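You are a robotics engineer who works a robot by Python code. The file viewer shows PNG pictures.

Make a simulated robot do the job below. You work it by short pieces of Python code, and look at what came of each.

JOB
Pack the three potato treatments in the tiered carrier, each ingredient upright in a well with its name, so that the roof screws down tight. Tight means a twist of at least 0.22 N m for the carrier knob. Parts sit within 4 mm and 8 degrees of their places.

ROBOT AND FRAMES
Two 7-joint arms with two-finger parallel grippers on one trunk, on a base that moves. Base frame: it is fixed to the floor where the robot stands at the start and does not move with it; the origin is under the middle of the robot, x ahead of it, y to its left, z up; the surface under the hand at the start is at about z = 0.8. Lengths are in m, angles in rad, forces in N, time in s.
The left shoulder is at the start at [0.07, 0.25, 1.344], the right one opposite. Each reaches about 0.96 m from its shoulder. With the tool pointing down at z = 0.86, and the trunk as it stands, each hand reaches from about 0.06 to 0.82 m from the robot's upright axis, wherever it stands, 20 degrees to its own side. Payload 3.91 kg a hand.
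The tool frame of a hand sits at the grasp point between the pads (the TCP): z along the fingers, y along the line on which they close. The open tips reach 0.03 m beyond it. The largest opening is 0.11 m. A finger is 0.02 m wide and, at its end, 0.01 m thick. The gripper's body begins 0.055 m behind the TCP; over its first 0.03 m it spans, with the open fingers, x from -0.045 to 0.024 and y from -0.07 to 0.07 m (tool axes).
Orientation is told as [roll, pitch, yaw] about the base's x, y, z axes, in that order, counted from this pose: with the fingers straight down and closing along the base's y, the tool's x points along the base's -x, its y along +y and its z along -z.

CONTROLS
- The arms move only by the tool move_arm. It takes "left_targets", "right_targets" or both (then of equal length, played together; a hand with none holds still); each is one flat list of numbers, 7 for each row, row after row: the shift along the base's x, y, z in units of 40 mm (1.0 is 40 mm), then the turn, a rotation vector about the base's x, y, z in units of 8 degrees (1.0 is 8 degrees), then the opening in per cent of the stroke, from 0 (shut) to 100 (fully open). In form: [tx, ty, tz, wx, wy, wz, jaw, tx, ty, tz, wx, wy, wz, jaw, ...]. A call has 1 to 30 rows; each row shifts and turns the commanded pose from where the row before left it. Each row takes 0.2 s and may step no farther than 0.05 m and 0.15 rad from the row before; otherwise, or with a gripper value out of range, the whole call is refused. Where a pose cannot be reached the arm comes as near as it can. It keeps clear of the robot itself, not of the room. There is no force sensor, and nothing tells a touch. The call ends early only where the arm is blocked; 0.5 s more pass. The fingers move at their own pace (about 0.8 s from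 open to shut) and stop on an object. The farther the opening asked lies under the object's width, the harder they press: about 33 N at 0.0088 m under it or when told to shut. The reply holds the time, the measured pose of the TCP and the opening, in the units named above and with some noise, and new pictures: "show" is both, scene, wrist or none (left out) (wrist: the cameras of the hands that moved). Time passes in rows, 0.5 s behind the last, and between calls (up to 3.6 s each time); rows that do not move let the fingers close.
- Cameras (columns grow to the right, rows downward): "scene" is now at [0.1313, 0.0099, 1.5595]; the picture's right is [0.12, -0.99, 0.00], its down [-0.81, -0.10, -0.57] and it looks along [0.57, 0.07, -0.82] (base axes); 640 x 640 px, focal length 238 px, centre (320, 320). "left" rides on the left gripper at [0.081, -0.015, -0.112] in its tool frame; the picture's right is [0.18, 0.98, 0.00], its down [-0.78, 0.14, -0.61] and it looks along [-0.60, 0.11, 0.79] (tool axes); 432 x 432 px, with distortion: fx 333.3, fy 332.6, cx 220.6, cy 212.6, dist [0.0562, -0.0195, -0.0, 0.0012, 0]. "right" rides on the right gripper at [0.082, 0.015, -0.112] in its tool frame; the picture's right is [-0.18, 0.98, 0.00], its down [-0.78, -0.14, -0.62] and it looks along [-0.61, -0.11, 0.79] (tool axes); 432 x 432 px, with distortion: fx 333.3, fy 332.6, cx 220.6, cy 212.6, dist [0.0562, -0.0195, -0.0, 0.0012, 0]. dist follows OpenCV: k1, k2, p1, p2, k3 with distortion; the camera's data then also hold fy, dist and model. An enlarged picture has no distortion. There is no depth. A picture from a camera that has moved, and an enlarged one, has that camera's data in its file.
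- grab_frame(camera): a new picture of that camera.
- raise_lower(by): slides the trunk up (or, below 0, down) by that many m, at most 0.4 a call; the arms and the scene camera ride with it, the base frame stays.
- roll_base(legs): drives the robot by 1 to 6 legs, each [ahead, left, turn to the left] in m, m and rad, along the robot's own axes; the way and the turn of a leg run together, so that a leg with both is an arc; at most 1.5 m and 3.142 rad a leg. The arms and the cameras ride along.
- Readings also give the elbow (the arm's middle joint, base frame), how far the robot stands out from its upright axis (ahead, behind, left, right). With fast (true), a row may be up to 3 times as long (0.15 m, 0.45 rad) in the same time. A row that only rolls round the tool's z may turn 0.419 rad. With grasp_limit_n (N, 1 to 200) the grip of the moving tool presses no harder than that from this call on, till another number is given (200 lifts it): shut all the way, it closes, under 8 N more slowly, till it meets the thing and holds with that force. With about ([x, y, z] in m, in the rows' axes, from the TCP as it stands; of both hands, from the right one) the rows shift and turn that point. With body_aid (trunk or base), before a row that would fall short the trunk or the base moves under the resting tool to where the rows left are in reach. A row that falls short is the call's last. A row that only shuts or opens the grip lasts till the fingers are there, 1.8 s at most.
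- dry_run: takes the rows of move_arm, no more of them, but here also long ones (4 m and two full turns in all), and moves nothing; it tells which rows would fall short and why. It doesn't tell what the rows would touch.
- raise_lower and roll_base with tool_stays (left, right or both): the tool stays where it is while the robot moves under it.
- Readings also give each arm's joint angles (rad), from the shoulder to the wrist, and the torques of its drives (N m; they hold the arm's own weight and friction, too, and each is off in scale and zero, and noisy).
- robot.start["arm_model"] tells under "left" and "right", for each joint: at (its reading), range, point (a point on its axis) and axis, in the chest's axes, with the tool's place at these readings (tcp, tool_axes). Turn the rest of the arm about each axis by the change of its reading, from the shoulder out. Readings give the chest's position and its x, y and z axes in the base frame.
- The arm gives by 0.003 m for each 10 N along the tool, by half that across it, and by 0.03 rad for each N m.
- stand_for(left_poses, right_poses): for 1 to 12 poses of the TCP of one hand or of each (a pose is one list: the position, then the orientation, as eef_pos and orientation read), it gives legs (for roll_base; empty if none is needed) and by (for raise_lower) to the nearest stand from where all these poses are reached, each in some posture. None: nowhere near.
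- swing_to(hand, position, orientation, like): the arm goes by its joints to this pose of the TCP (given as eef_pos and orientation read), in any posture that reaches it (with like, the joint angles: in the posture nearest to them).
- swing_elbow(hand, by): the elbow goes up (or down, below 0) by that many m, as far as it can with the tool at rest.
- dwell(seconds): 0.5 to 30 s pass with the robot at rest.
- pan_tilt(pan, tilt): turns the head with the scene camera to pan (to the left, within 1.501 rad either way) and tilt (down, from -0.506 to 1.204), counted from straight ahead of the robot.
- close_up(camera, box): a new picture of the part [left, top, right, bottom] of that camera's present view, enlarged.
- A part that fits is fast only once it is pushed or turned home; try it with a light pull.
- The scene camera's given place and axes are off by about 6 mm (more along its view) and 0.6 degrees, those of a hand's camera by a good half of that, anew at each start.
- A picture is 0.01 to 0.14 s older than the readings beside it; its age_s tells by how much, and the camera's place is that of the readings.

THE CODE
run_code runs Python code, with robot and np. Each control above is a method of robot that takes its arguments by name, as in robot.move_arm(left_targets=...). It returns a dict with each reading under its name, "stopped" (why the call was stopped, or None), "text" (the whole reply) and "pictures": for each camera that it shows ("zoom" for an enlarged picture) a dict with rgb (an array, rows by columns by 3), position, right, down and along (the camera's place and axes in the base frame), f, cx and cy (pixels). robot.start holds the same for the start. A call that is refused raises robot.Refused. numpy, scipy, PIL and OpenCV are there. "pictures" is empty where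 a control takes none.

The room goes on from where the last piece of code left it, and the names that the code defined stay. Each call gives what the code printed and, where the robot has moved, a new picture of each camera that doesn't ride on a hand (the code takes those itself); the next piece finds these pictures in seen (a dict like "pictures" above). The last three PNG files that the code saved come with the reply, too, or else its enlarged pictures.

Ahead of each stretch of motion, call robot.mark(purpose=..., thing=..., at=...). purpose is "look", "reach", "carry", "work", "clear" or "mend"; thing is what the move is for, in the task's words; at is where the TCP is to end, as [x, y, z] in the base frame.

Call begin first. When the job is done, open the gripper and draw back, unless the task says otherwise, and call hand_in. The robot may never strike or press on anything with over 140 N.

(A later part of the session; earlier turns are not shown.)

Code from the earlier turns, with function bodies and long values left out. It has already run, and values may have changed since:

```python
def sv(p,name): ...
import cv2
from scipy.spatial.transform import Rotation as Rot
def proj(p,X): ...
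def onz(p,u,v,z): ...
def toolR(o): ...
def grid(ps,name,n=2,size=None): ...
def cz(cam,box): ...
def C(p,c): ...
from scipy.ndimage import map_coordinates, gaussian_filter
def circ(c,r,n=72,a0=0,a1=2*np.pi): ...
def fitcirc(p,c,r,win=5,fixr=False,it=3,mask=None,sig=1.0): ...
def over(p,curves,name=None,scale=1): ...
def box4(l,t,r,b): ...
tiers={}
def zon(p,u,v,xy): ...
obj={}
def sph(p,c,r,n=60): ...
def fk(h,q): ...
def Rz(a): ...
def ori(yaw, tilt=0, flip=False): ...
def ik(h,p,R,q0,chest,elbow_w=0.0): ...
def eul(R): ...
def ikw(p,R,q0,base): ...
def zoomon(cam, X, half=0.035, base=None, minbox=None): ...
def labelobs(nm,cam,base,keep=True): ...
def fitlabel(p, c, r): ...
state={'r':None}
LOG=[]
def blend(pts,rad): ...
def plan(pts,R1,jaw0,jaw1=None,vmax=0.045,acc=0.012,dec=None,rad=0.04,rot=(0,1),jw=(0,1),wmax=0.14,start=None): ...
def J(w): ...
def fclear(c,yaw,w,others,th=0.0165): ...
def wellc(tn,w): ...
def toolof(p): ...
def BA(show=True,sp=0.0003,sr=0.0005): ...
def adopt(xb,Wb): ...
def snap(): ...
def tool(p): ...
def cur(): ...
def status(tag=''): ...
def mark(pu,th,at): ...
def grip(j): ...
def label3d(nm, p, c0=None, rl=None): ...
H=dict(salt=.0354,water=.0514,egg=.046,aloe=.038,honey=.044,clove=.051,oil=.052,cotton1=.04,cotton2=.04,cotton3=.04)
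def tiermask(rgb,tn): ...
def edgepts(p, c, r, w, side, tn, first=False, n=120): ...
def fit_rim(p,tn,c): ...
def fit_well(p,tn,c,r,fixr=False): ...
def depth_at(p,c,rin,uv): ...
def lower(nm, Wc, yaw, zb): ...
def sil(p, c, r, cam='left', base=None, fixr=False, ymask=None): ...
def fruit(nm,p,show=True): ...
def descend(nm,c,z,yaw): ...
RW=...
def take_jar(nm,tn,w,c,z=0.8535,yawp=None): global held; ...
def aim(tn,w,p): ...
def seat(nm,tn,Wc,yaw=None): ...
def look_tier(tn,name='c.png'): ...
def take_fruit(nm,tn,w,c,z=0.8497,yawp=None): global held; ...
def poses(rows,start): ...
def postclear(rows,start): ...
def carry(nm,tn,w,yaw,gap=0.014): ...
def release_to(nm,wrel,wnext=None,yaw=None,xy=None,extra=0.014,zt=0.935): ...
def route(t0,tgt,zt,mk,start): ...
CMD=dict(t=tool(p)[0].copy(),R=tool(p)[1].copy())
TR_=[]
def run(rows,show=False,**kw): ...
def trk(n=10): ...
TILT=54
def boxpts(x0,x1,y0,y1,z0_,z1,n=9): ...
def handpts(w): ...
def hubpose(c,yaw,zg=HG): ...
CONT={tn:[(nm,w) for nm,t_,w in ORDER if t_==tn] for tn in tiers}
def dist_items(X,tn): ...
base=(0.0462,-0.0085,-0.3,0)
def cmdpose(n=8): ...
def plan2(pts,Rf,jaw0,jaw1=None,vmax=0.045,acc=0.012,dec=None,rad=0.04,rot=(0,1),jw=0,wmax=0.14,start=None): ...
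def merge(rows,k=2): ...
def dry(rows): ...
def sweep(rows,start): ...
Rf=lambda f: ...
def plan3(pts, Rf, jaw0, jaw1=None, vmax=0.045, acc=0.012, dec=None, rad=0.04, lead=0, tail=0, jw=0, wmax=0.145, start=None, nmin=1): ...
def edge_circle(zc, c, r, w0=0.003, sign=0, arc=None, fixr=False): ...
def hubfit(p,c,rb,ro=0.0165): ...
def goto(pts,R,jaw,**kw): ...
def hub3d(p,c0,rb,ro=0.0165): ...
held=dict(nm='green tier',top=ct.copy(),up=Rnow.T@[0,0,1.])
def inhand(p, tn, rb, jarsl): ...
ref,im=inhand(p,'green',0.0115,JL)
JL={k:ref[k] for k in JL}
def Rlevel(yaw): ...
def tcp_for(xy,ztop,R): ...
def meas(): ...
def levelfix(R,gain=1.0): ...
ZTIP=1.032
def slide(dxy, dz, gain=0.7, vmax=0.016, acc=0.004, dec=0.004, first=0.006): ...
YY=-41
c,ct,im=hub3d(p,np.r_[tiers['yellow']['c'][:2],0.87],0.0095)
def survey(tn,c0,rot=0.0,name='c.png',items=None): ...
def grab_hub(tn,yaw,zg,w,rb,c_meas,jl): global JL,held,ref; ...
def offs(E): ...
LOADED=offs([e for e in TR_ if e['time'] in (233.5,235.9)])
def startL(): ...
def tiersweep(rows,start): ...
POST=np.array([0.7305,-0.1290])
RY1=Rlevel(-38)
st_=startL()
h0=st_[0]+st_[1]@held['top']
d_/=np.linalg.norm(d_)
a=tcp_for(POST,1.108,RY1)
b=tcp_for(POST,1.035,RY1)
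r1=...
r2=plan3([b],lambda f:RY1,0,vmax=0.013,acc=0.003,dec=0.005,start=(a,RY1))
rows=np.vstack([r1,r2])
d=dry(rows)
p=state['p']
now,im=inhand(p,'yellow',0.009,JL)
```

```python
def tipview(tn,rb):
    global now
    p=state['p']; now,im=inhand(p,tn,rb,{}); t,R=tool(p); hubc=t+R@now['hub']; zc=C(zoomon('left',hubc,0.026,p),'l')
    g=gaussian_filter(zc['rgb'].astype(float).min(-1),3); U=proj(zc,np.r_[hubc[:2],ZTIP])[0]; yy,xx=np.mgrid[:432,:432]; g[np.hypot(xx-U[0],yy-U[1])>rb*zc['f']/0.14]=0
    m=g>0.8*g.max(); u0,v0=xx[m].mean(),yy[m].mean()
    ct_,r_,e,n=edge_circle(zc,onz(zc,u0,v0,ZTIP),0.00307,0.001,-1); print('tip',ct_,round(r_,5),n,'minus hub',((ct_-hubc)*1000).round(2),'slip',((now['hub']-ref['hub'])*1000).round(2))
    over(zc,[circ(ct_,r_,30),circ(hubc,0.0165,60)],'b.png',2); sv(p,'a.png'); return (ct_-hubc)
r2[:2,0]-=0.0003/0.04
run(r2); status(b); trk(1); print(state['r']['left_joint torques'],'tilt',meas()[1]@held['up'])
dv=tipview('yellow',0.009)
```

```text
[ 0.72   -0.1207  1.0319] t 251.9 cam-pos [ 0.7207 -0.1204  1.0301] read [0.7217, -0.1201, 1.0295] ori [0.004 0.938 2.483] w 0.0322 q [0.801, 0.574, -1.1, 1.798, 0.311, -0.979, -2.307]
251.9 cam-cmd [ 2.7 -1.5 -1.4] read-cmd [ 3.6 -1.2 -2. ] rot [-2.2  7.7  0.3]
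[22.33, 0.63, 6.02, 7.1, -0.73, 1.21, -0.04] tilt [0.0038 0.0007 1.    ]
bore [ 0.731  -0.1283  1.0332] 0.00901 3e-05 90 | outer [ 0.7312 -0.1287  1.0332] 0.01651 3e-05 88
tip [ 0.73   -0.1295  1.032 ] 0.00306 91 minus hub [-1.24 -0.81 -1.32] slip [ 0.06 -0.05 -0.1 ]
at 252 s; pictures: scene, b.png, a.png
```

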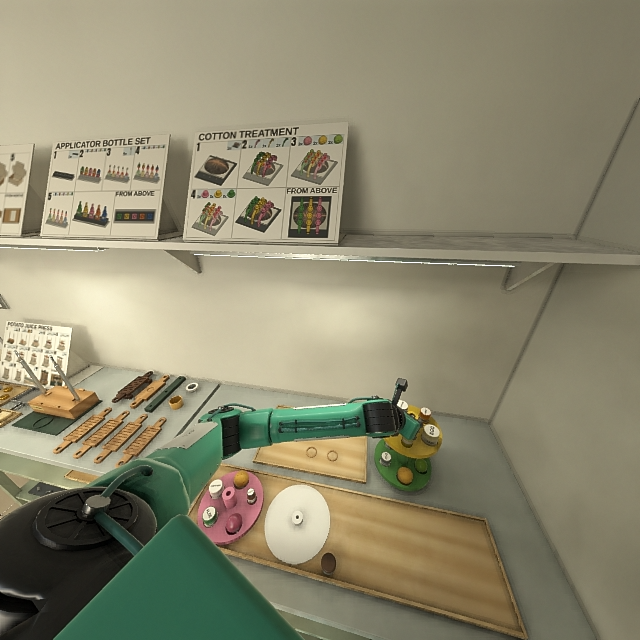

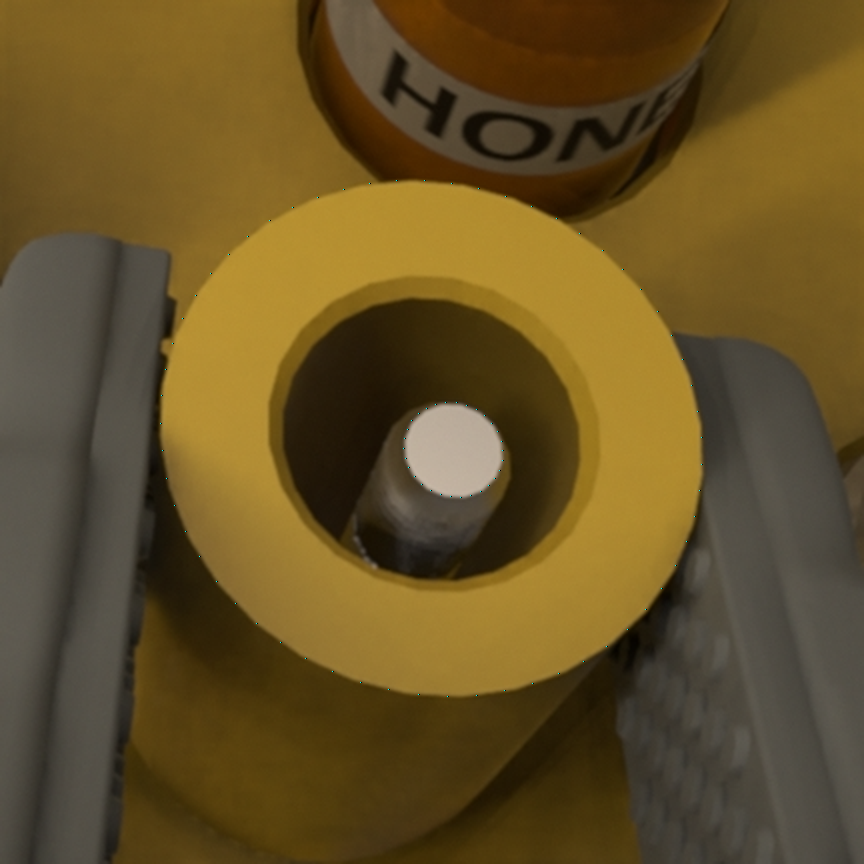

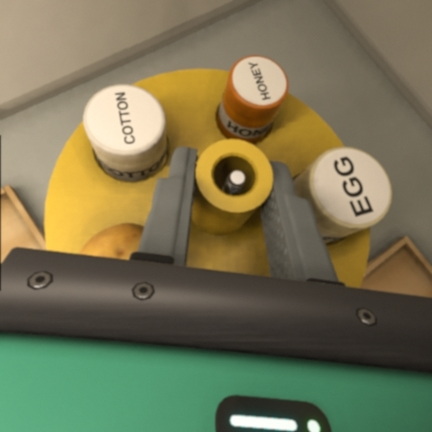

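```python
zt_now=(meas()[0]+meas()[1]@held['top'])[2]; zt_now=(zt_now+(startL()[0]+startL()[1]@held['top'])[2])/2; print(zt_now)
slide([-0.0009,-0.0006],0.9397-zt_now,gain=0.6,vmax=0.009,acc=0.004,dec=0.003); p=state['p']
t,R=tool(p); hubc=t+R@held['top']; print(hubc)
zc=C(zoomon('left',hubc,0.03,p),'l'); over(zc,[circ(hubc,0.0165,60)],'b.png',2); sv(p,'a.png')
```

```text
1.0343476263904026
 t 254.8 cam-pos [ 0.7195 -0.122   0.9381] read [0.7202, -0.1204, 0.9364] ori [0.004 0.936 2.483] w 0.0322 q [0.684, 0.527, -1.124, 1.644, 0.166, -0.812, -2.269]
254.8 cam-cmd [ 2.3 -2.5  1.3] read-cmd [ 3.  -0.9 -0.4] rot [-1.6 11.1  0.3]
[20.99, 0.99, 5.9, 8.07, -0.62, 1.21, -0.02] tilt [0.0043 0.0002 1.    ]
[ 0.73   -0.1303  0.9412]
at 255 s; pictures: scene, b.png, a.png
```

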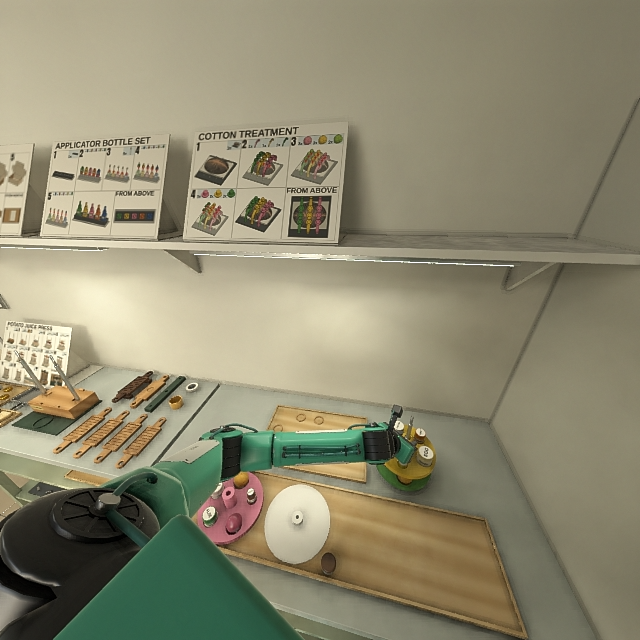

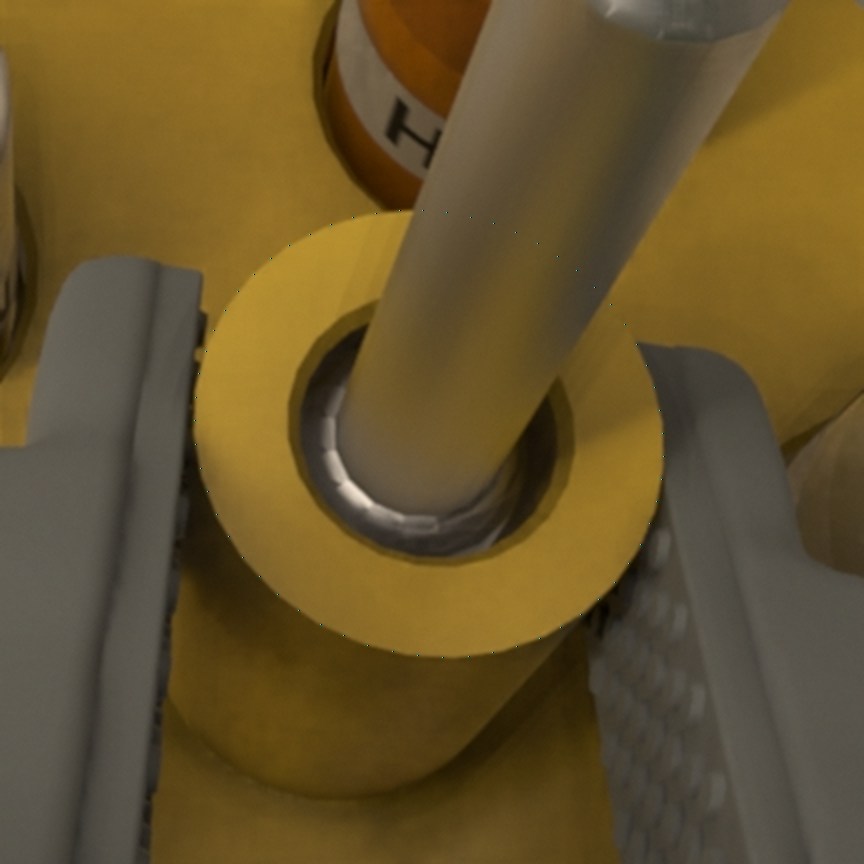

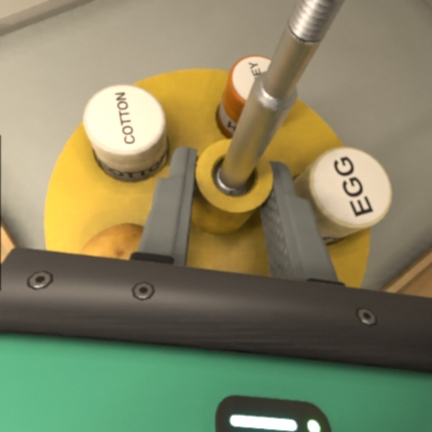

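```python
run(np.array([[0,0.00015/0.04,-0.0013/0.04,0,0,0,0]]*2)); status(); trk(1); print(state['r']['left_joint torques'],(meas()[0]+meas()[1]@held['top']))
p=state['p']; t,R=tool(p); hubc=t+R@held['top']; zc=C(zoomon('left',hubc,0.03,p),'l'); over(zc,[circ(hubc,0.0165,60)],'b.png',1)
```

```text
t 255.3 cam-pos [ 0.7203 -0.1211  0.9361] read [0.7201, -0.1201, 0.9359] ori [0.006 0.941 2.485] w 0.0322 q [0.682, 0.527, -1.124, 1.644, 0.162, -0.806, -2.267]
255.3 cam-cmd [ 3.1 -1.8  1.9] read-cmd [ 2.9 -0.9  1.7] rot [-5.8  8.4  0.4]
[18.86, 1.3, 4.94, 6.71, -0.41, 0.76, -0.07] [ 0.7302 -0.129   0.9399]
at 255 s; pictures: scene, b.png
```

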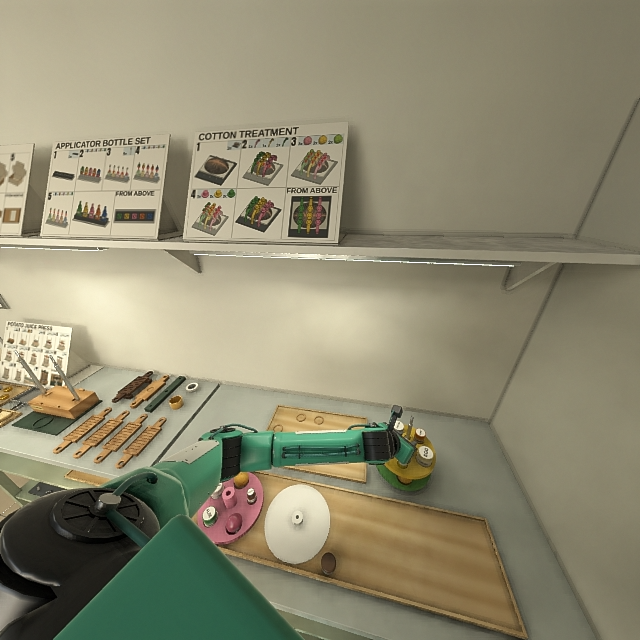

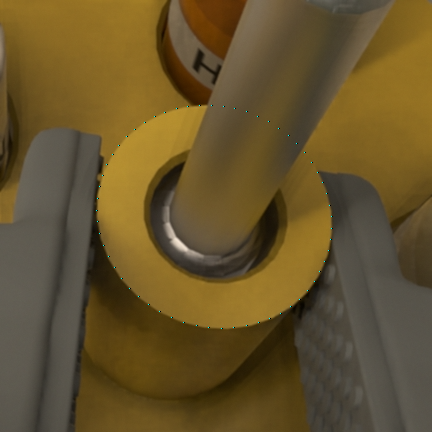

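```python
mark('clear','yellow tier',meas()[0]-0.07*meas()[1][:,2])
run(grip(J(0.042))); status(); p=state['p']; sv(p,'a.png')
qn=np.array(state['r']['left_joint angles']); tiers['pink']['c']=np.array([0.4795,0.3518,0.822])
st_=cmdpose(4); back=st_[0]-0.07*st_[1][:,2]
cand={}
for y in (-70,-60,-45,-32,-20,-10,0,8):
    t,R=hubpose(tiers['pink']['c'],y,0.857); P={k:t+v@R.T for k,v in handpts(0.042).items()}
    pre=t+[0,0,0.04]
    rows=plan3([back,np.r_[pre[:2],0.96],pre],lambda f:ori(-38+(y+38)*f,TILT,True),J(0.042),vmax=0.045,acc=0.009,dec=0.008,rad=[0.025,0.04],lead=4,tail=1,start=st_)
    q=qn.copy(); worst=0
    for tt,RR in poses(rows,st_)[2::3]+[(t,R)]:
        q2,e1,e2,el=ikw(tt,RR,q,base); worst=max(worst,np.abs(q2-q).max()); q=q2
    rows2=np.vstack([rows,[0,0,-1,0,0,0,J(0.042)]]); cand[y]=rows
    print(y,{k:dist_items(v,'pink') for k,v in P.items() if k in('tips','fing','body')},q.round(2),round(worst,2),round(e1,4),el.round(2),'|',dry(rows2)[:150])
```

```text
t 255.9 cam-pos [ 0.7191 -0.1223  0.9352] read [0.7212, -0.1199, 0.9333] ori [0.007 0.939 2.486] w 0.0421 q [0.682, 0.524, -1.124, 1.635, 0.159, -0.799, -2.267]
-70 {'tips': ('potato1', np.float64(6.8)), 'fing': ('cotton1', np.float64(10.1)), 'body': ('cotton1', np.float64(20.2))} [-0.43  1.56 -0.78  1.73 -2.7  -0.6   0.31] 1.19 0.0 [0.31 0.59 1.32] | every row is in reach
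-60 {'tips': ('cotton1', np.float64(8.3)), 'fing': ('cotton1', np.float64(6.4)), 'body': ('aloe', np.float64(19.5))} [-0.26  1.57 -1.01  1.8  -2.33 -0.57  0.06] 0.65 0.0 [0.31 0.59 1.33] | every row is in reach
-45 {'tips': ('cotton1', np.float64(5.8)), 'fing': ('cotton1', np.float64(5.6)), 'body': ('aloe', np.float64(15.4))} [-0.13  1.57 -1.21  1.89 -1.79 -0.61 -0.32] 0.38 0.0 [0.31 0.59 1.33] | every row is in reach
-32 {'tips': ('cotton1', np.float64(6.0)), 'fing': ('cotton1', np.float64(5.6)), 'body': ('aloe', np.float64(14.7))} [-0.13  1.55 -1.24  1.97 -1.4  -0.71 -0.56] 0.29 0.0 [0.31 0.59 1.32] | every row is in reach
-20 {'tips': ('cotton1', np.float64(7.7)), 'fing': ('cotton1', np.float64(8.5)), 'body': ('aloe', np.float64(15.5))} [-0.16  1.51 -1.22  2.04 -1.13 -0.84 -0.71] 0.24 0.0 [0.31 0.59 1.3 ] | every row is in reach
-10 {'tips': ('cotton1', np.float64(7.8)), 'fing': ('onion', np.float64(12.5)), 'body': ('aloe', np.float64(17.7))} [-0.18  1.47 -1.18  2.08 -0.94 -0.97 -0.8 ] 0.21 0.0 [0.3  0.59 1.29] | every row is in reach
0 {'tips': ('cotton1', np.float64(6.4)), 'fing': ('aloe', np.float64(13.3)), 'body': ('aloe', np.float64(21.5))} [-0.2   1.41 -1.14  2.12 -0.78 -1.1  -0.85] 0.18 0.0 [0.3  0.59 1.27] | every row is in reach
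8 {'tips': ('cotton1', np.float64(5.8)), 'fing': ('aloe', np.float64(10.4)), 'body': ('aloe', np.float64(25.8))} [-0.2   1.37 -1.1   2.14 -0.67 -1.21 -0.88] 0.17 0.0 [0.29 0.58 1.25] | every row is in reach
at 256 s; pictures: scene, a.png
```

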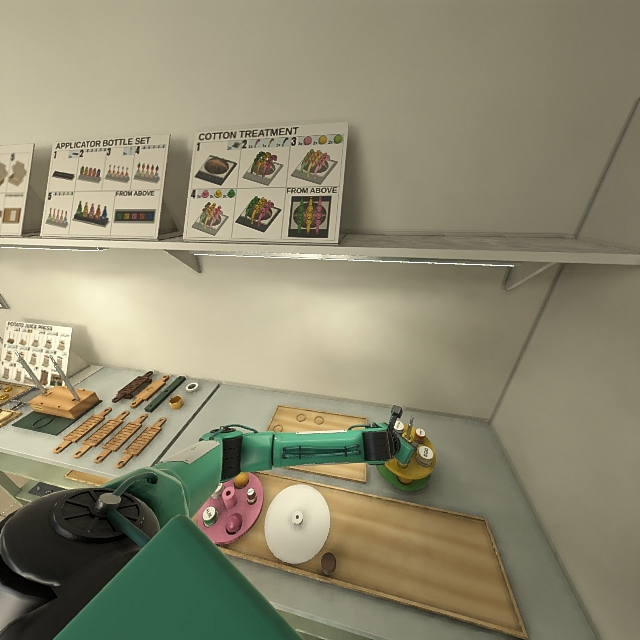

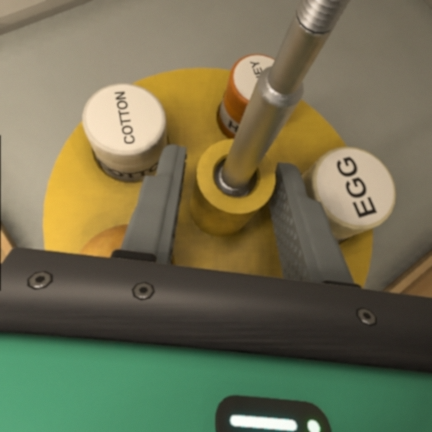

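```python
YP=-8; tgP,RP=hubpose(tiers['pink']['c'],YP,0.857); pre=tgP+[0,0,0.04]
rows=plan3([back,np.r_[pre[:2],0.965],pre],lambda f:ori(-38+(YP+38)*f,TILT,True),J(0.042),vmax=0.04,acc=0.008,dec=0.007,rad=[0.02,0.04],lead=5,tail=2,start=st_)
print(len(rows),sweep(rows[4:],poses(rows[:4],st_)[-1])); d=dry(rows); print(d); assert 'every' in d
mark('reach','pink tier',tgP); run(rows); status(pre); print(state['r']['left_elbow']); trk(1); p=state['p']
c,ct,im=hub3d(p,np.r_[tiers['pink']['c'][:2],0.87],0.0065); print(c,ct,'wanted',RP.T@(np.r_[tiers['pink']['c'][:2],0.87]-pre)); grid([p,im],'a.png')
survey('yellow',[0.733,-0.129,0.8905],rot=np.radians(3))
```

```text
20 (array([0.95 , 0.949, 0.948, 0.948, 0.947, 0.946, 0.945, 0.944, 0.943, 0.942, 0.941, 0.936, 0.917, 0.899, 0.887, 0.882]), np.float64(0.056))
every row is in reach
[0.4659 0.3537 0.907 ] t 260.9 cam-pos [0.4649 0.3542 0.9082] read [0.4663, 0.3544, 0.907] ori [-0.009  0.939  2.994] w 0.0421 q [-0.262, 1.559, -1.098, 2.206, -0.874, -1.026, -0.822]
[0.3096, 0.5915, 1.3185]
260.9 cam-cmd [ 1.5 -1.2  2.2] read-cmd [ 2.9 -1.   1. ] rot [-2.2  9.  -0.7]
bore [0.4783 0.3515 0.87  ] 0.0066 1e-05 91 | outer [0.4787 0.3513 0.87  ] 0.01649 3e-05 82
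[0.4787 0.3513 0.8699] [-0.0226  0.0012  0.0339] wanted [-0.0218 -0.      0.0329]
yellow rim [ 0.7329 -0.1293  0.8905] 0.00014 74
   cotton3 [ 1.1 -0.4] 1.2
   oil [ 1.1 -0.3] 1.2
   egg [ 1.3 -1. ] 1.7
   potato3 [-2.7  0. ] 2.7
   honey [ 1.  -0.6] 1.2
at 261 s; pictures: scene, a.png, c.png
```

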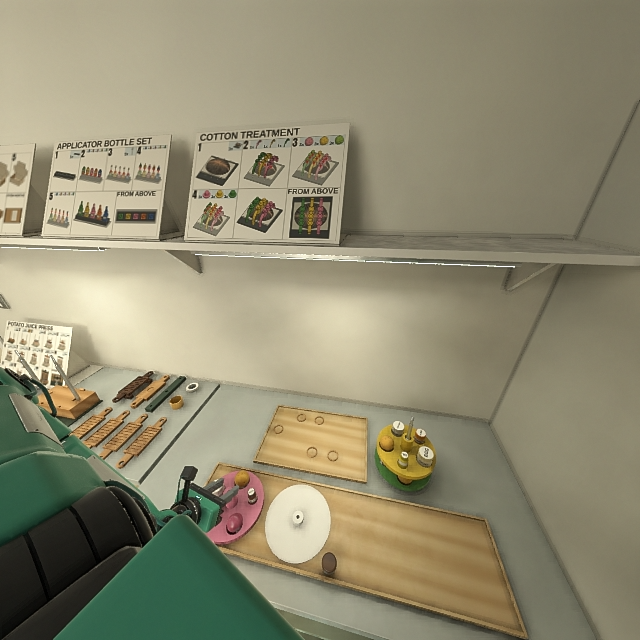

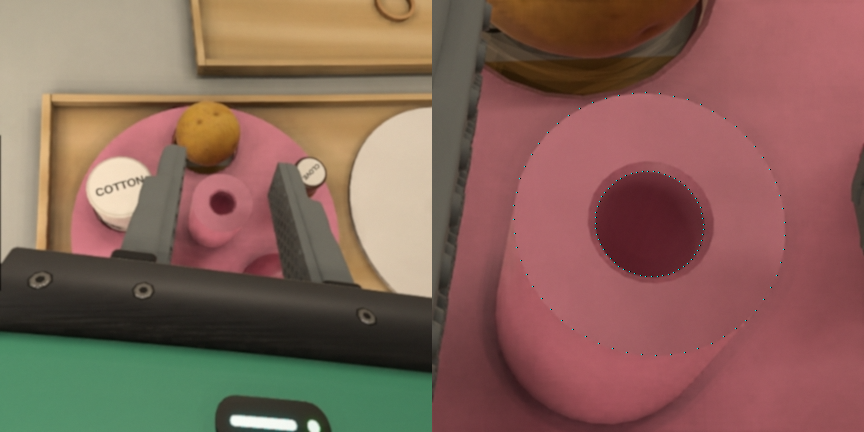

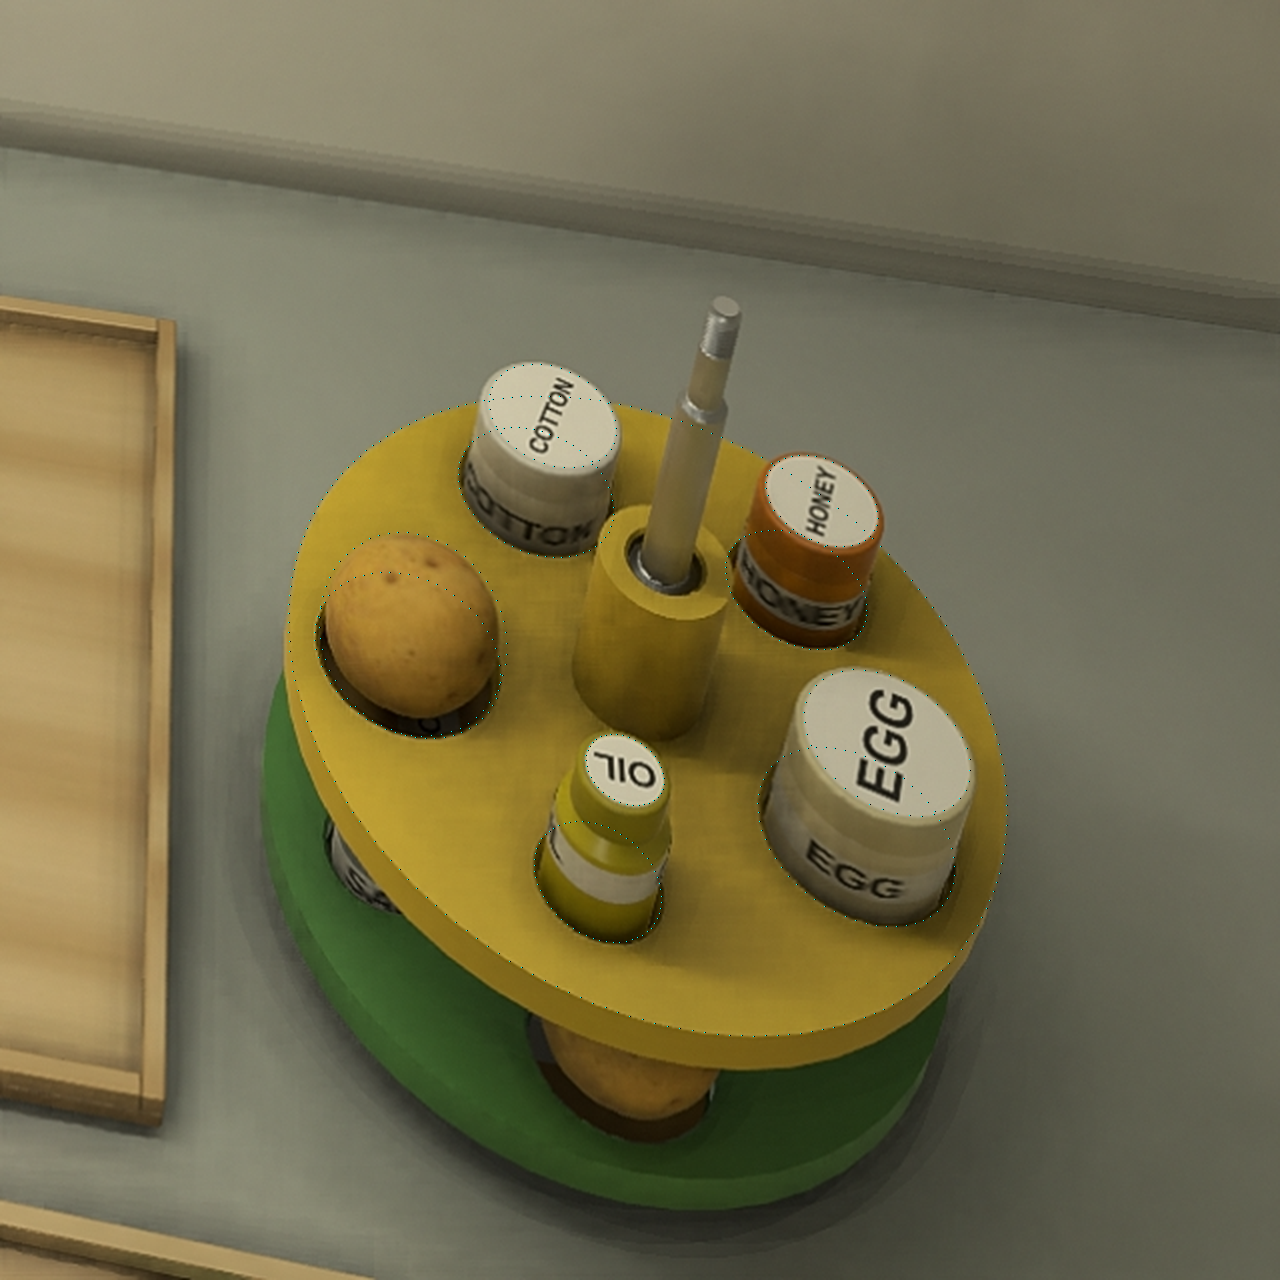

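```python
def undist(p,scale=2):
    K=np.array([[p['f'],0,p['cx']],[0,p['fy'],p['cy']],[0,0,1.]]); K2=K.copy(); K2[1,1]=p['f']; K2[:2]*=scale; K2[:2,2]-=0.5*(scale-1)*0
    Kc=K.copy(); Kc[:2,2]-=0.5; K2c=K2.copy(); K2c[:2,2]-=0.5
    m1,m2=cv2.initUndistortRectifyMap(Kc,np.array(p['dist'],float),None,K2c,(432*scale,432*scale),cv2.CV_32FC1)
    q=dict(p); q['rgb']=cv2.remap(p['rgb'],m1,m2,cv2.INTER_CUBIC); q['f']=K2[0,0]; q['cx']=K2[0,2]; q['cy']=K2[1,2]; q.pop('dist'); q.pop('fy'); return q
sel=[l[2] for l in LOG[-12:]]
for i,p_ in enumerate(sel): print(i,tool(p_)[0],eul(tool(p_)[1]).round(2))
ims=[]
for p_,rot,zpl in ((sel[-9],0,0.822),(sel[-6],3,None),(sel[-3],3,None),(sel[-2],3,None)):
    q=C(undist(p_,3),'l'); t,R=tool(p_)
    hub=t+R@held['top']
    cb,r1,e1,n1=edge_circle(q,hub,0.0165,0.003,0,fixr=True); c0=np.r_[cb[:2],hub[2]-0.048]; a=tiers['yellow']['ang']['potato']+np.radians(rot); W=c0+0.059*np.array([np.cos(a),np.sin(a),0])
    im=over(q,[sph(q,W+[0,0,0.0125],0.0215,120),circ(W,0.024,120),circ(cb,0.0165,60),circ(c0,0.09,300)])['rgb']; ims.append({'rgb':im[450:950,100:900]})
grid(ims,'a.png',2)
```

```text
0 [ 0.72   -0.1218  0.9374] [-0.01  0.93  2.51]
1 [ 0.7206 -0.1222  0.8743] [-0.    0.94  2.51]
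2 [ 0.7204 -0.1203  0.8713] [0.   0.94 2.51]
3 [ 0.5081 -0.2477  0.9067] [-0.    0.94  2.43]
4 [ 0.5068 -0.2489  0.8673] [0.   0.94 2.43]
5 [ 0.5063 -0.2478  0.8681] [0.01 0.94 2.43]
6 [ 0.722  -0.1199  1.1054] [0.   0.94 2.48]
7 [ 0.7207 -0.1204  1.0301] [0.   0.94 2.48]
8 [ 0.7195 -0.122   0.9381] [0.   0.94 2.48]
9 [ 0.7203 -0.1211  0.9361] [0.01 0.94 2.49]
10 [ 0.7191 -0.1223  0.9352] [0.01 0.94 2.49]
11 [0.4649 0.3542 0.9082] [-0.01  0.94  2.99]
at 261 s; pictures: a.png
```

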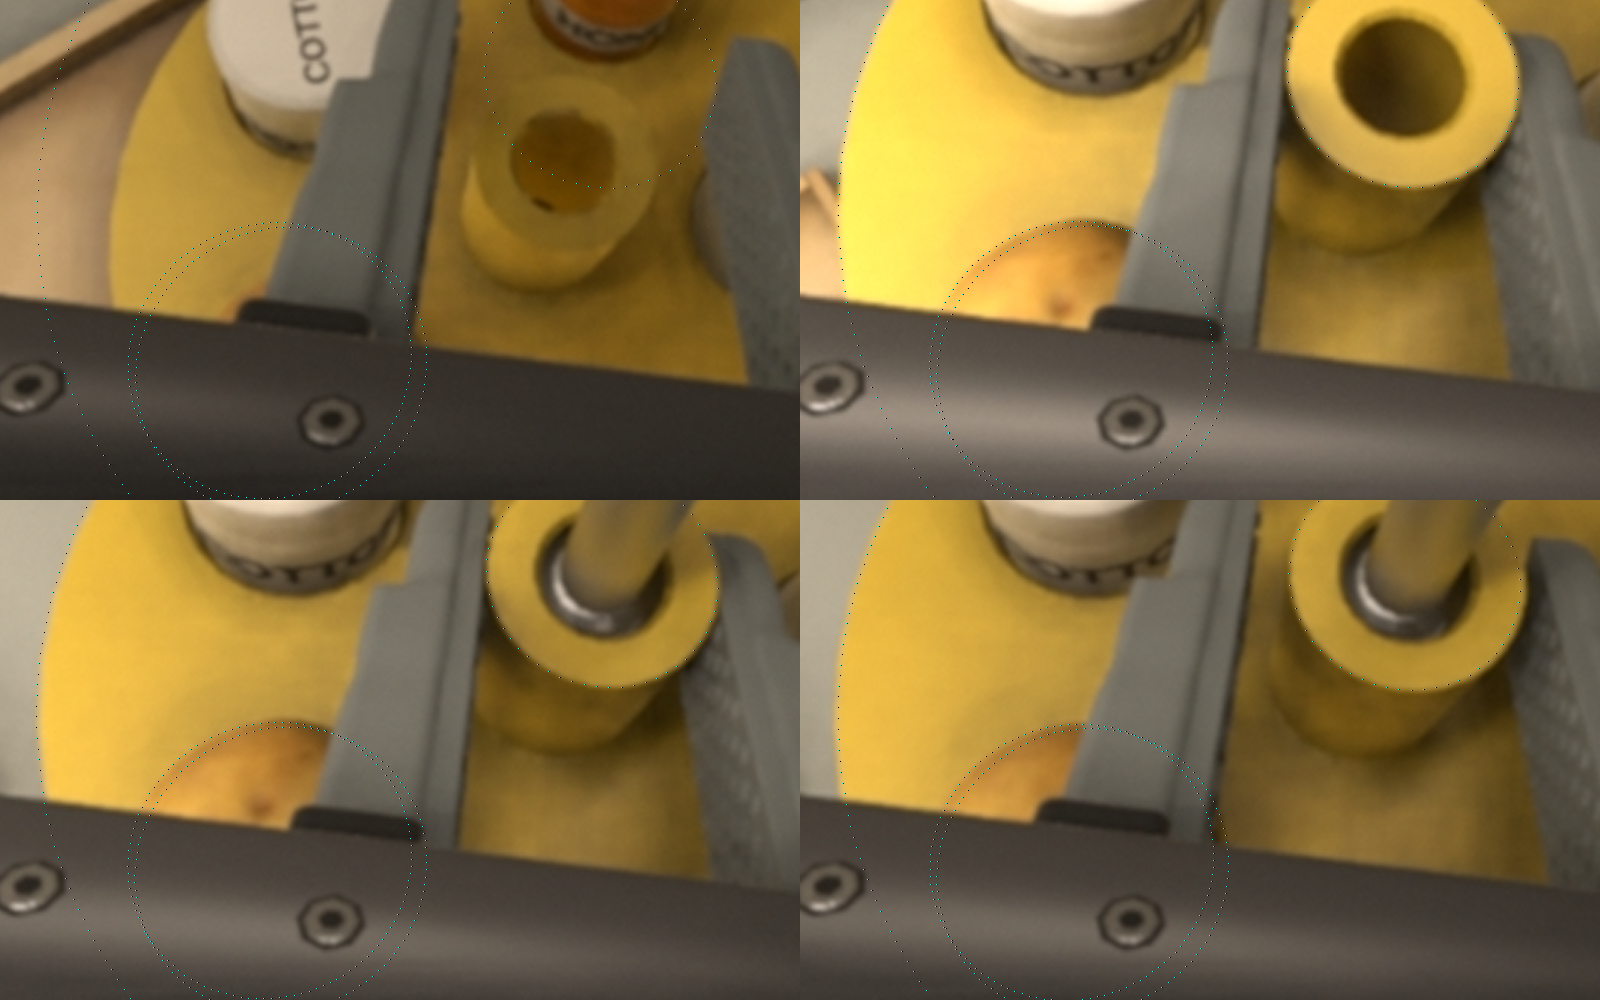

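```python
S_=robot.grab_frame(camera='scene')['pictures']['scene']
cy_=np.array([0.7329,-0.1293,0.8905]); a=tiers['yellow']['ang']['potato']+np.radians(3); W=cy_+0.059*np.array([np.cos(a),np.sin(a),0])
zc=C(zoomon('scene',W+[0,0,0.01],0.04,S_,minbox=24),'s'); 
z=cz('scene',[376,431,400,455]); zc=C(z,'s')
grid([z,over(zc,[sph(zc,W+[0,0,0.0125],0.0215,120),circ(W,0.024,60)])],'a.png')
```

```text
at 261 s; pictures: a.png
```

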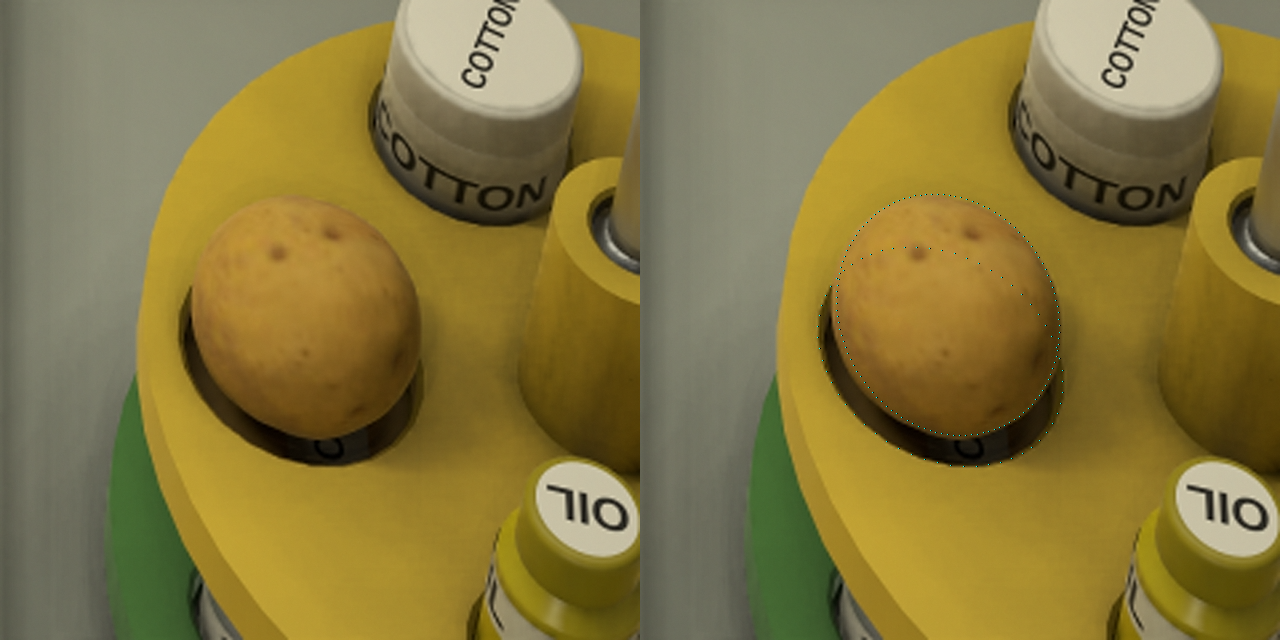

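```python
grab_hub('pink',YP,0.857,0.042,0.0066,c,[('clove','clove')])
```

```text
[0.4652 0.3534 0.867 ] t 262.4 cam-pos [0.466  0.3529 0.8672] read [0.4658, 0.3538, 0.8649] ori [0.001 0.945 3.002] w 0.0421 q [-0.258, 1.449, -1.096, 2.096, -0.916, -0.997, -0.824]
262.4 cam-cmd [ 3.1 -2.1  1.4] read-cmd [ 2.9 -1.2 -0.8] rot [-4.4  7.2 -0.8]
bore [0.4789 0.3514 0.87  ] 0.00658 2e-05 91 | outer [0.4793 0.3512 0.87  ] 0.01654 3e-05 90
[ 0.0103 -0.0003  0.0089] wanted [ 0.0109 -0.      0.0099]
 t 263.0 cam-pos [0.4661 0.3531 0.8672] read [0.4659, 0.354, 0.8649] ori [0.002 0.944 3.003] w 0.0321 q [-0.258, 1.45, -1.096, 2.096, -0.916, -0.995, -0.822]
bore [0.4788 0.3515 0.8703] 0.00656 2e-05 91 | outer [0.4792 0.3512 0.8703] 0.0165 3e-05 88
up [ 0.8105  0.0007 -0.5857]
bore [0.4788 0.3514 0.8703] 0.00656 1e-05 91 | outer [0.4792 0.3512 0.8703] 0.0165 3e-05 88
{'hub': array([0.0103, 0.    , 0.0089]), 'clove': array([0.0219, 0.0514, 0.0366])}
at 263 s; pictures: scene, a.png
```

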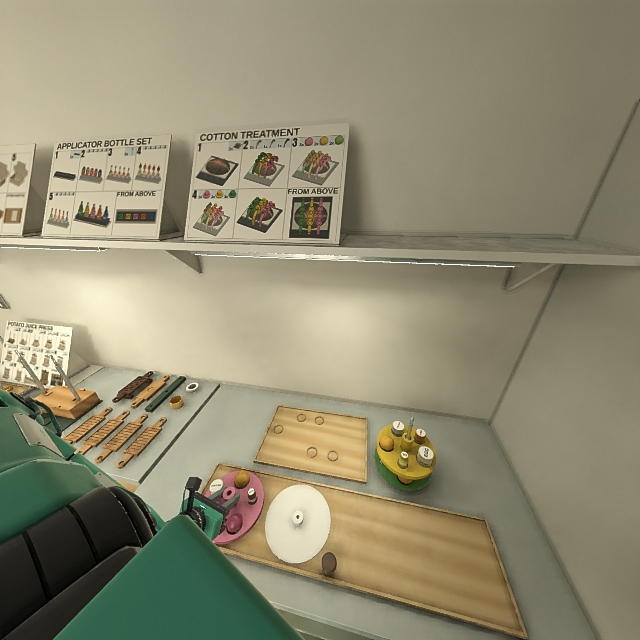

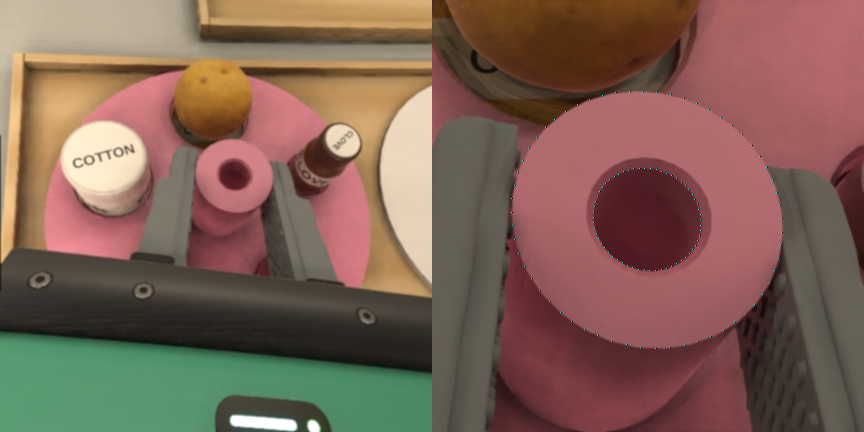

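```python
LOADED=offs([e for e in TR_ if e['time'] in (233.5,235.9,249.7,251.9,254.8)]); print(LOADED)
POST=np.array([0.7301,-0.1293]); held['top']=ref['hub'].copy()
RP1=Rlevel(-36); st_=startL(); h0=st_[0]+st_[1]@held['top']; d_=POST-h0[:2]; d_/=np.linalg.norm(d_)
a=tcp_for(POST,1.106,RP1)
r1=plan3([np.r_[st_[0][:2],0.935],np.r_[a[:2]-0.19*d_,a[2]+0.004],a],lambda f:Rlevel(YP+(-36-YP)*f),0,vmax=0.032,acc=0.005,dec=0.005,rad=[0.045,0.06],lead=4,tail=4,start=st_)
d=dry(r1); print(len(r1),d,tiersweep(r1,st_),sweep(r1,st_)[1]); assert 'every' in d and tiersweep(r1,st_)>0.03 and len(r1)<=30
q=np.array(state['r']['left_joint angles'])
for i,(t,R) in enumerate(poses(r1,st_)[2::3]):
    q,e1,e2,el=ikw(t,R,q,base)
    if i%4==0: print(i,t.round(3),q.round(2),round(e1,4))
mark('carry','pink tier',tcp_for(POST,1.001,RP1))
run(r1); status(a); trk(1); p=state['p']; print('tilt',meas()[1]@held['up'],'hub',meas()[0]+meas()[1]@held['top'])
now,im=inhand(p,'pink',0.0066,JL); print({k:((now[k]-ref[k])*1000).round(2) for k in now}); grid([p,im],'a.png')
```

```text
(array([ 0.0021, -0.0016,  0.0003]), array([-0.0016,  0.008 , -0.0004]))
26 every row is in reach 0.103 0.257
0 [0.465 0.353 0.87 ] [-0.26  1.46 -1.1   2.1  -0.91 -0.99 -0.82] 0.0
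4 [0.471 0.343 0.931] [-0.25  1.6  -1.08  2.26 -0.84 -1.02 -0.84] 0.0
8 [0.521 0.25  0.993] [-0.09  1.54 -0.91  2.41 -0.47 -0.94 -1.27] 0.0
12 [0.575 0.15  1.049] [ 0.23  1.29 -0.84  2.43  0.02 -1.   -1.81] 0.0
16 [0.631 0.047 1.099] [ 0.58  0.99 -0.88  2.31  0.31 -1.16 -2.14] 0.0
20 [ 0.688 -0.062  1.104] [ 0.77  0.7  -0.97  2.04  0.39 -1.15 -2.32] 0.0
24 [ 0.718 -0.118  1.103] [ 0.84  0.56 -1.    1.88  0.38 -1.14 -2.35] 0.0
[ 0.7194 -0.1215  1.1028] t 268.9 cam-pos [ 0.7197 -0.1222  1.1032] read [0.7213, -0.1207, 1.1022] ori [0.004 0.947 2.516] w 0.0321 q [0.831, 0.539, -0.976, 1.883, 0.368, -1.157, -2.367]
268.9 cam-cmd [ 2.5 -2.3  0.6] read-cmd [ 4.  -0.8 -0.3] rot [-0.4  7.7 -0.7]
tilt [0.0006 0.0031 1.    ] hub [ 0.7308 -0.1294  1.1067]
bore [ 0.7303 -0.1297  1.1064] 0.00654 3e-05 91 | outer [ 0.7305 -0.1301  1.1064] 0.01654 3e-05 88
{'hub': array([ 0.19, -0.06, -0.21]), 'clove': array([ 0.25, -0.05,  0.07])}
at 269 s; pictures: scene, a.png
```

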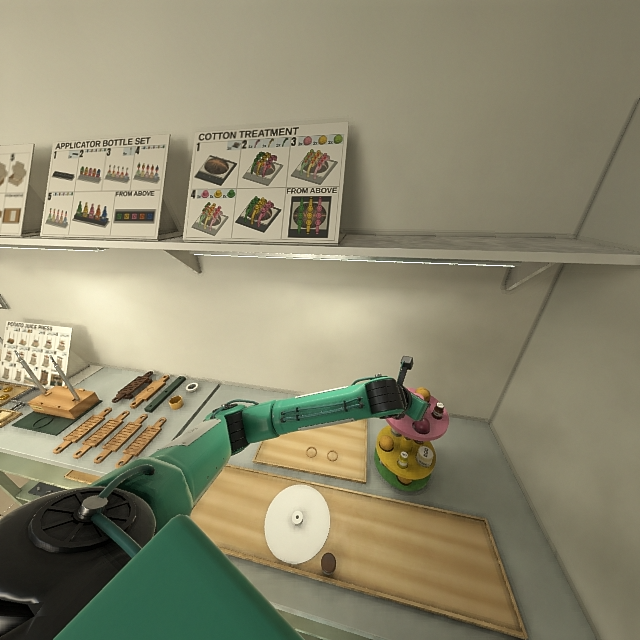

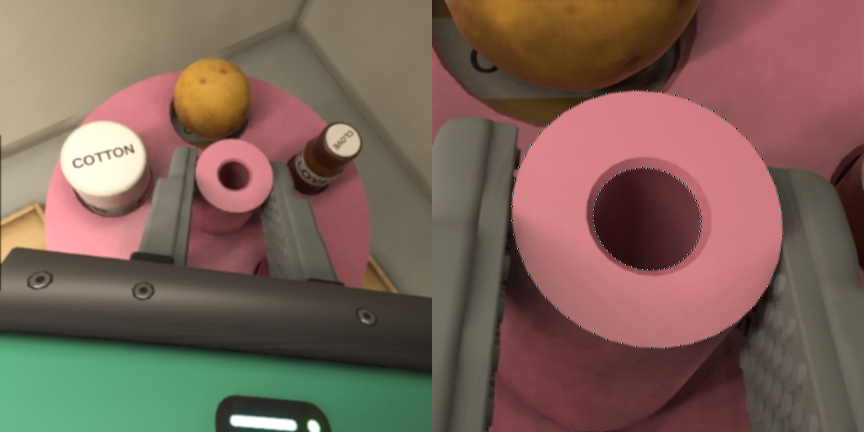

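```python
slide([-0.0004,0.0],1.034-1.1065,gain=0.5,vmax=0.007,acc=0.004,dec=0.004)
dv=tipview('pink',0.0066)
```

```text
t 271.6 cam-pos [ 0.7182 -0.122   1.031 ] read [0.7196, -0.121, 1.0285] ori [0.004 0.946 2.519] w 0.0321 q [0.724, 0.529, -1.005, 1.803, 0.258, -1.025, -2.346]
271.6 cam-cmd [ 1.3 -2.1  0.9] read-cmd [ 2.7 -1.1 -1.5] rot [-1.7  8.6  2.2]
[21.63, 1.44, 5.44, 7.49, -0.68, 1.2, -0.03] tilt [0.0009 0.003  1.    ]
bore [ 0.7287 -0.1294  1.0341] 0.00654 1e-05 91 | outer [ 0.729  -0.1298  1.0341] 0.01653 3e-05 88
tip [ 0.7294 -0.1299  1.032 ] 0.00308 91 minus hub [ 0.52 -0.21 -2.38] slip [ 0.18 -0.06 -0.19]
at 272 s; pictures: scene, b.png, a.png
```

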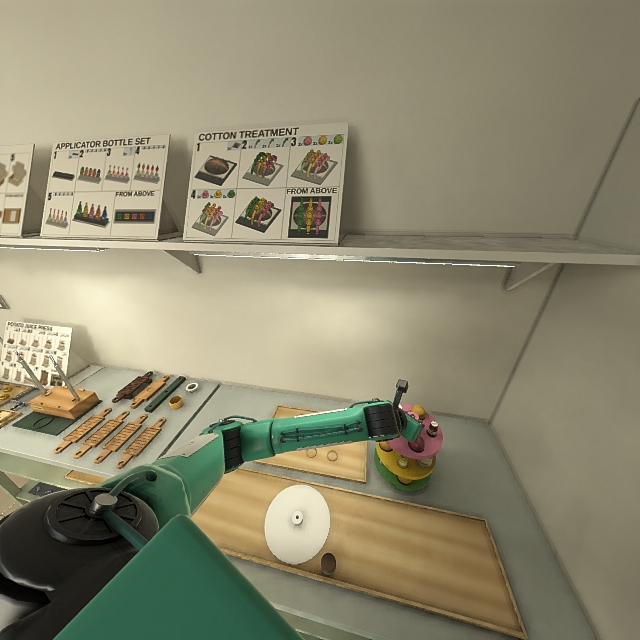

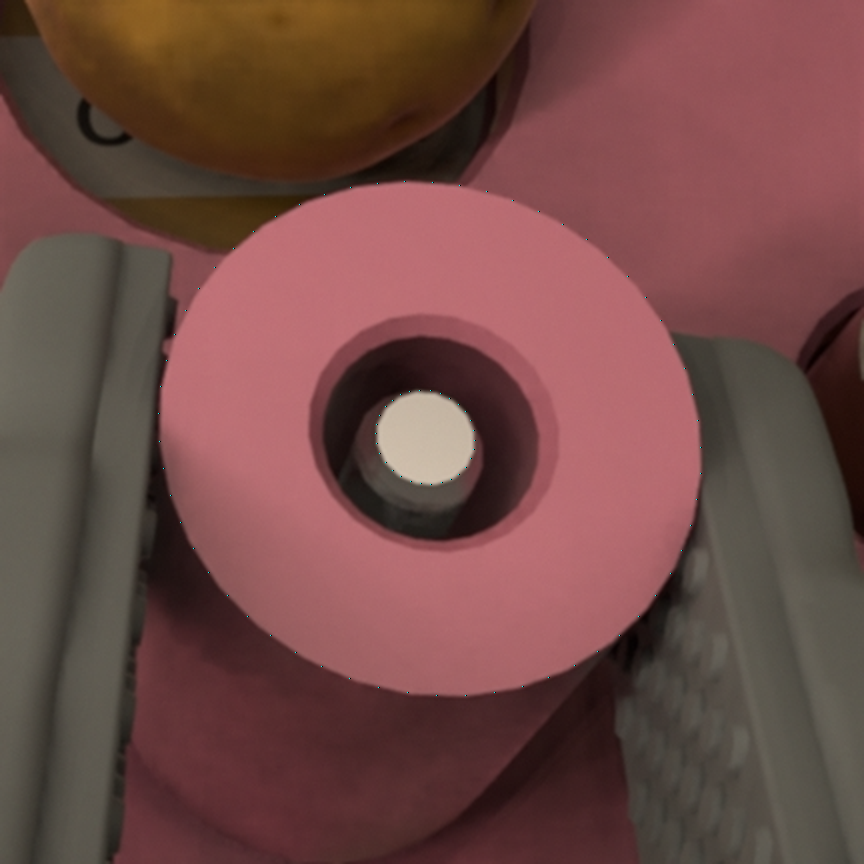

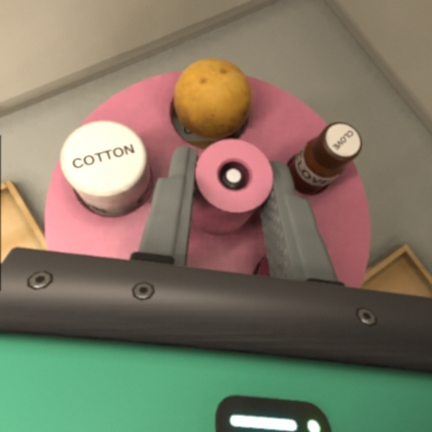

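```python
zt_now=((meas()[0]+meas()[1]@held['top'])[2]+(startL()[0]+startL()[1]@held['top'])[2])/2; print(zt_now)
slide([0.0004,0.0],1.0000-zt_now,gain=0.4,vmax=0.008,acc=0.004,dec=0.002); p=state['p']
print(meas()[0]+meas()[1]@held['top']); t,R=tool(p); hubc=t+R@held['top']
zc=C(zoomon('left',hubc+[0,0,.01],0.035,p),'l'); grid([p,over(zc,[circ(hubc,0.0165,60)])],'a.png')
```

```text
1.033612104946033
 t 273.2 cam-pos [ 0.7186 -0.1224  0.9988] read [0.7195, -0.1203, 0.9974] ori [0.003 0.947 2.516] w 0.0321 q [0.689, 0.52, -1.025, 1.754, 0.209, -0.96, -2.328]
273.2 cam-cmd [ 1.3 -2.5  2.3] read-cmd [ 2.2 -0.4  1. ] rot [-2.8  8.4 -0.4]
[17.79, 2.41, 5.13, 6.69, -0.41, 0.46, -0.07] tilt [-0.0002  0.0035  1.    ]
[ 0.7293 -0.1293  1.0021]
at 273 s; pictures: scene, a.png
```

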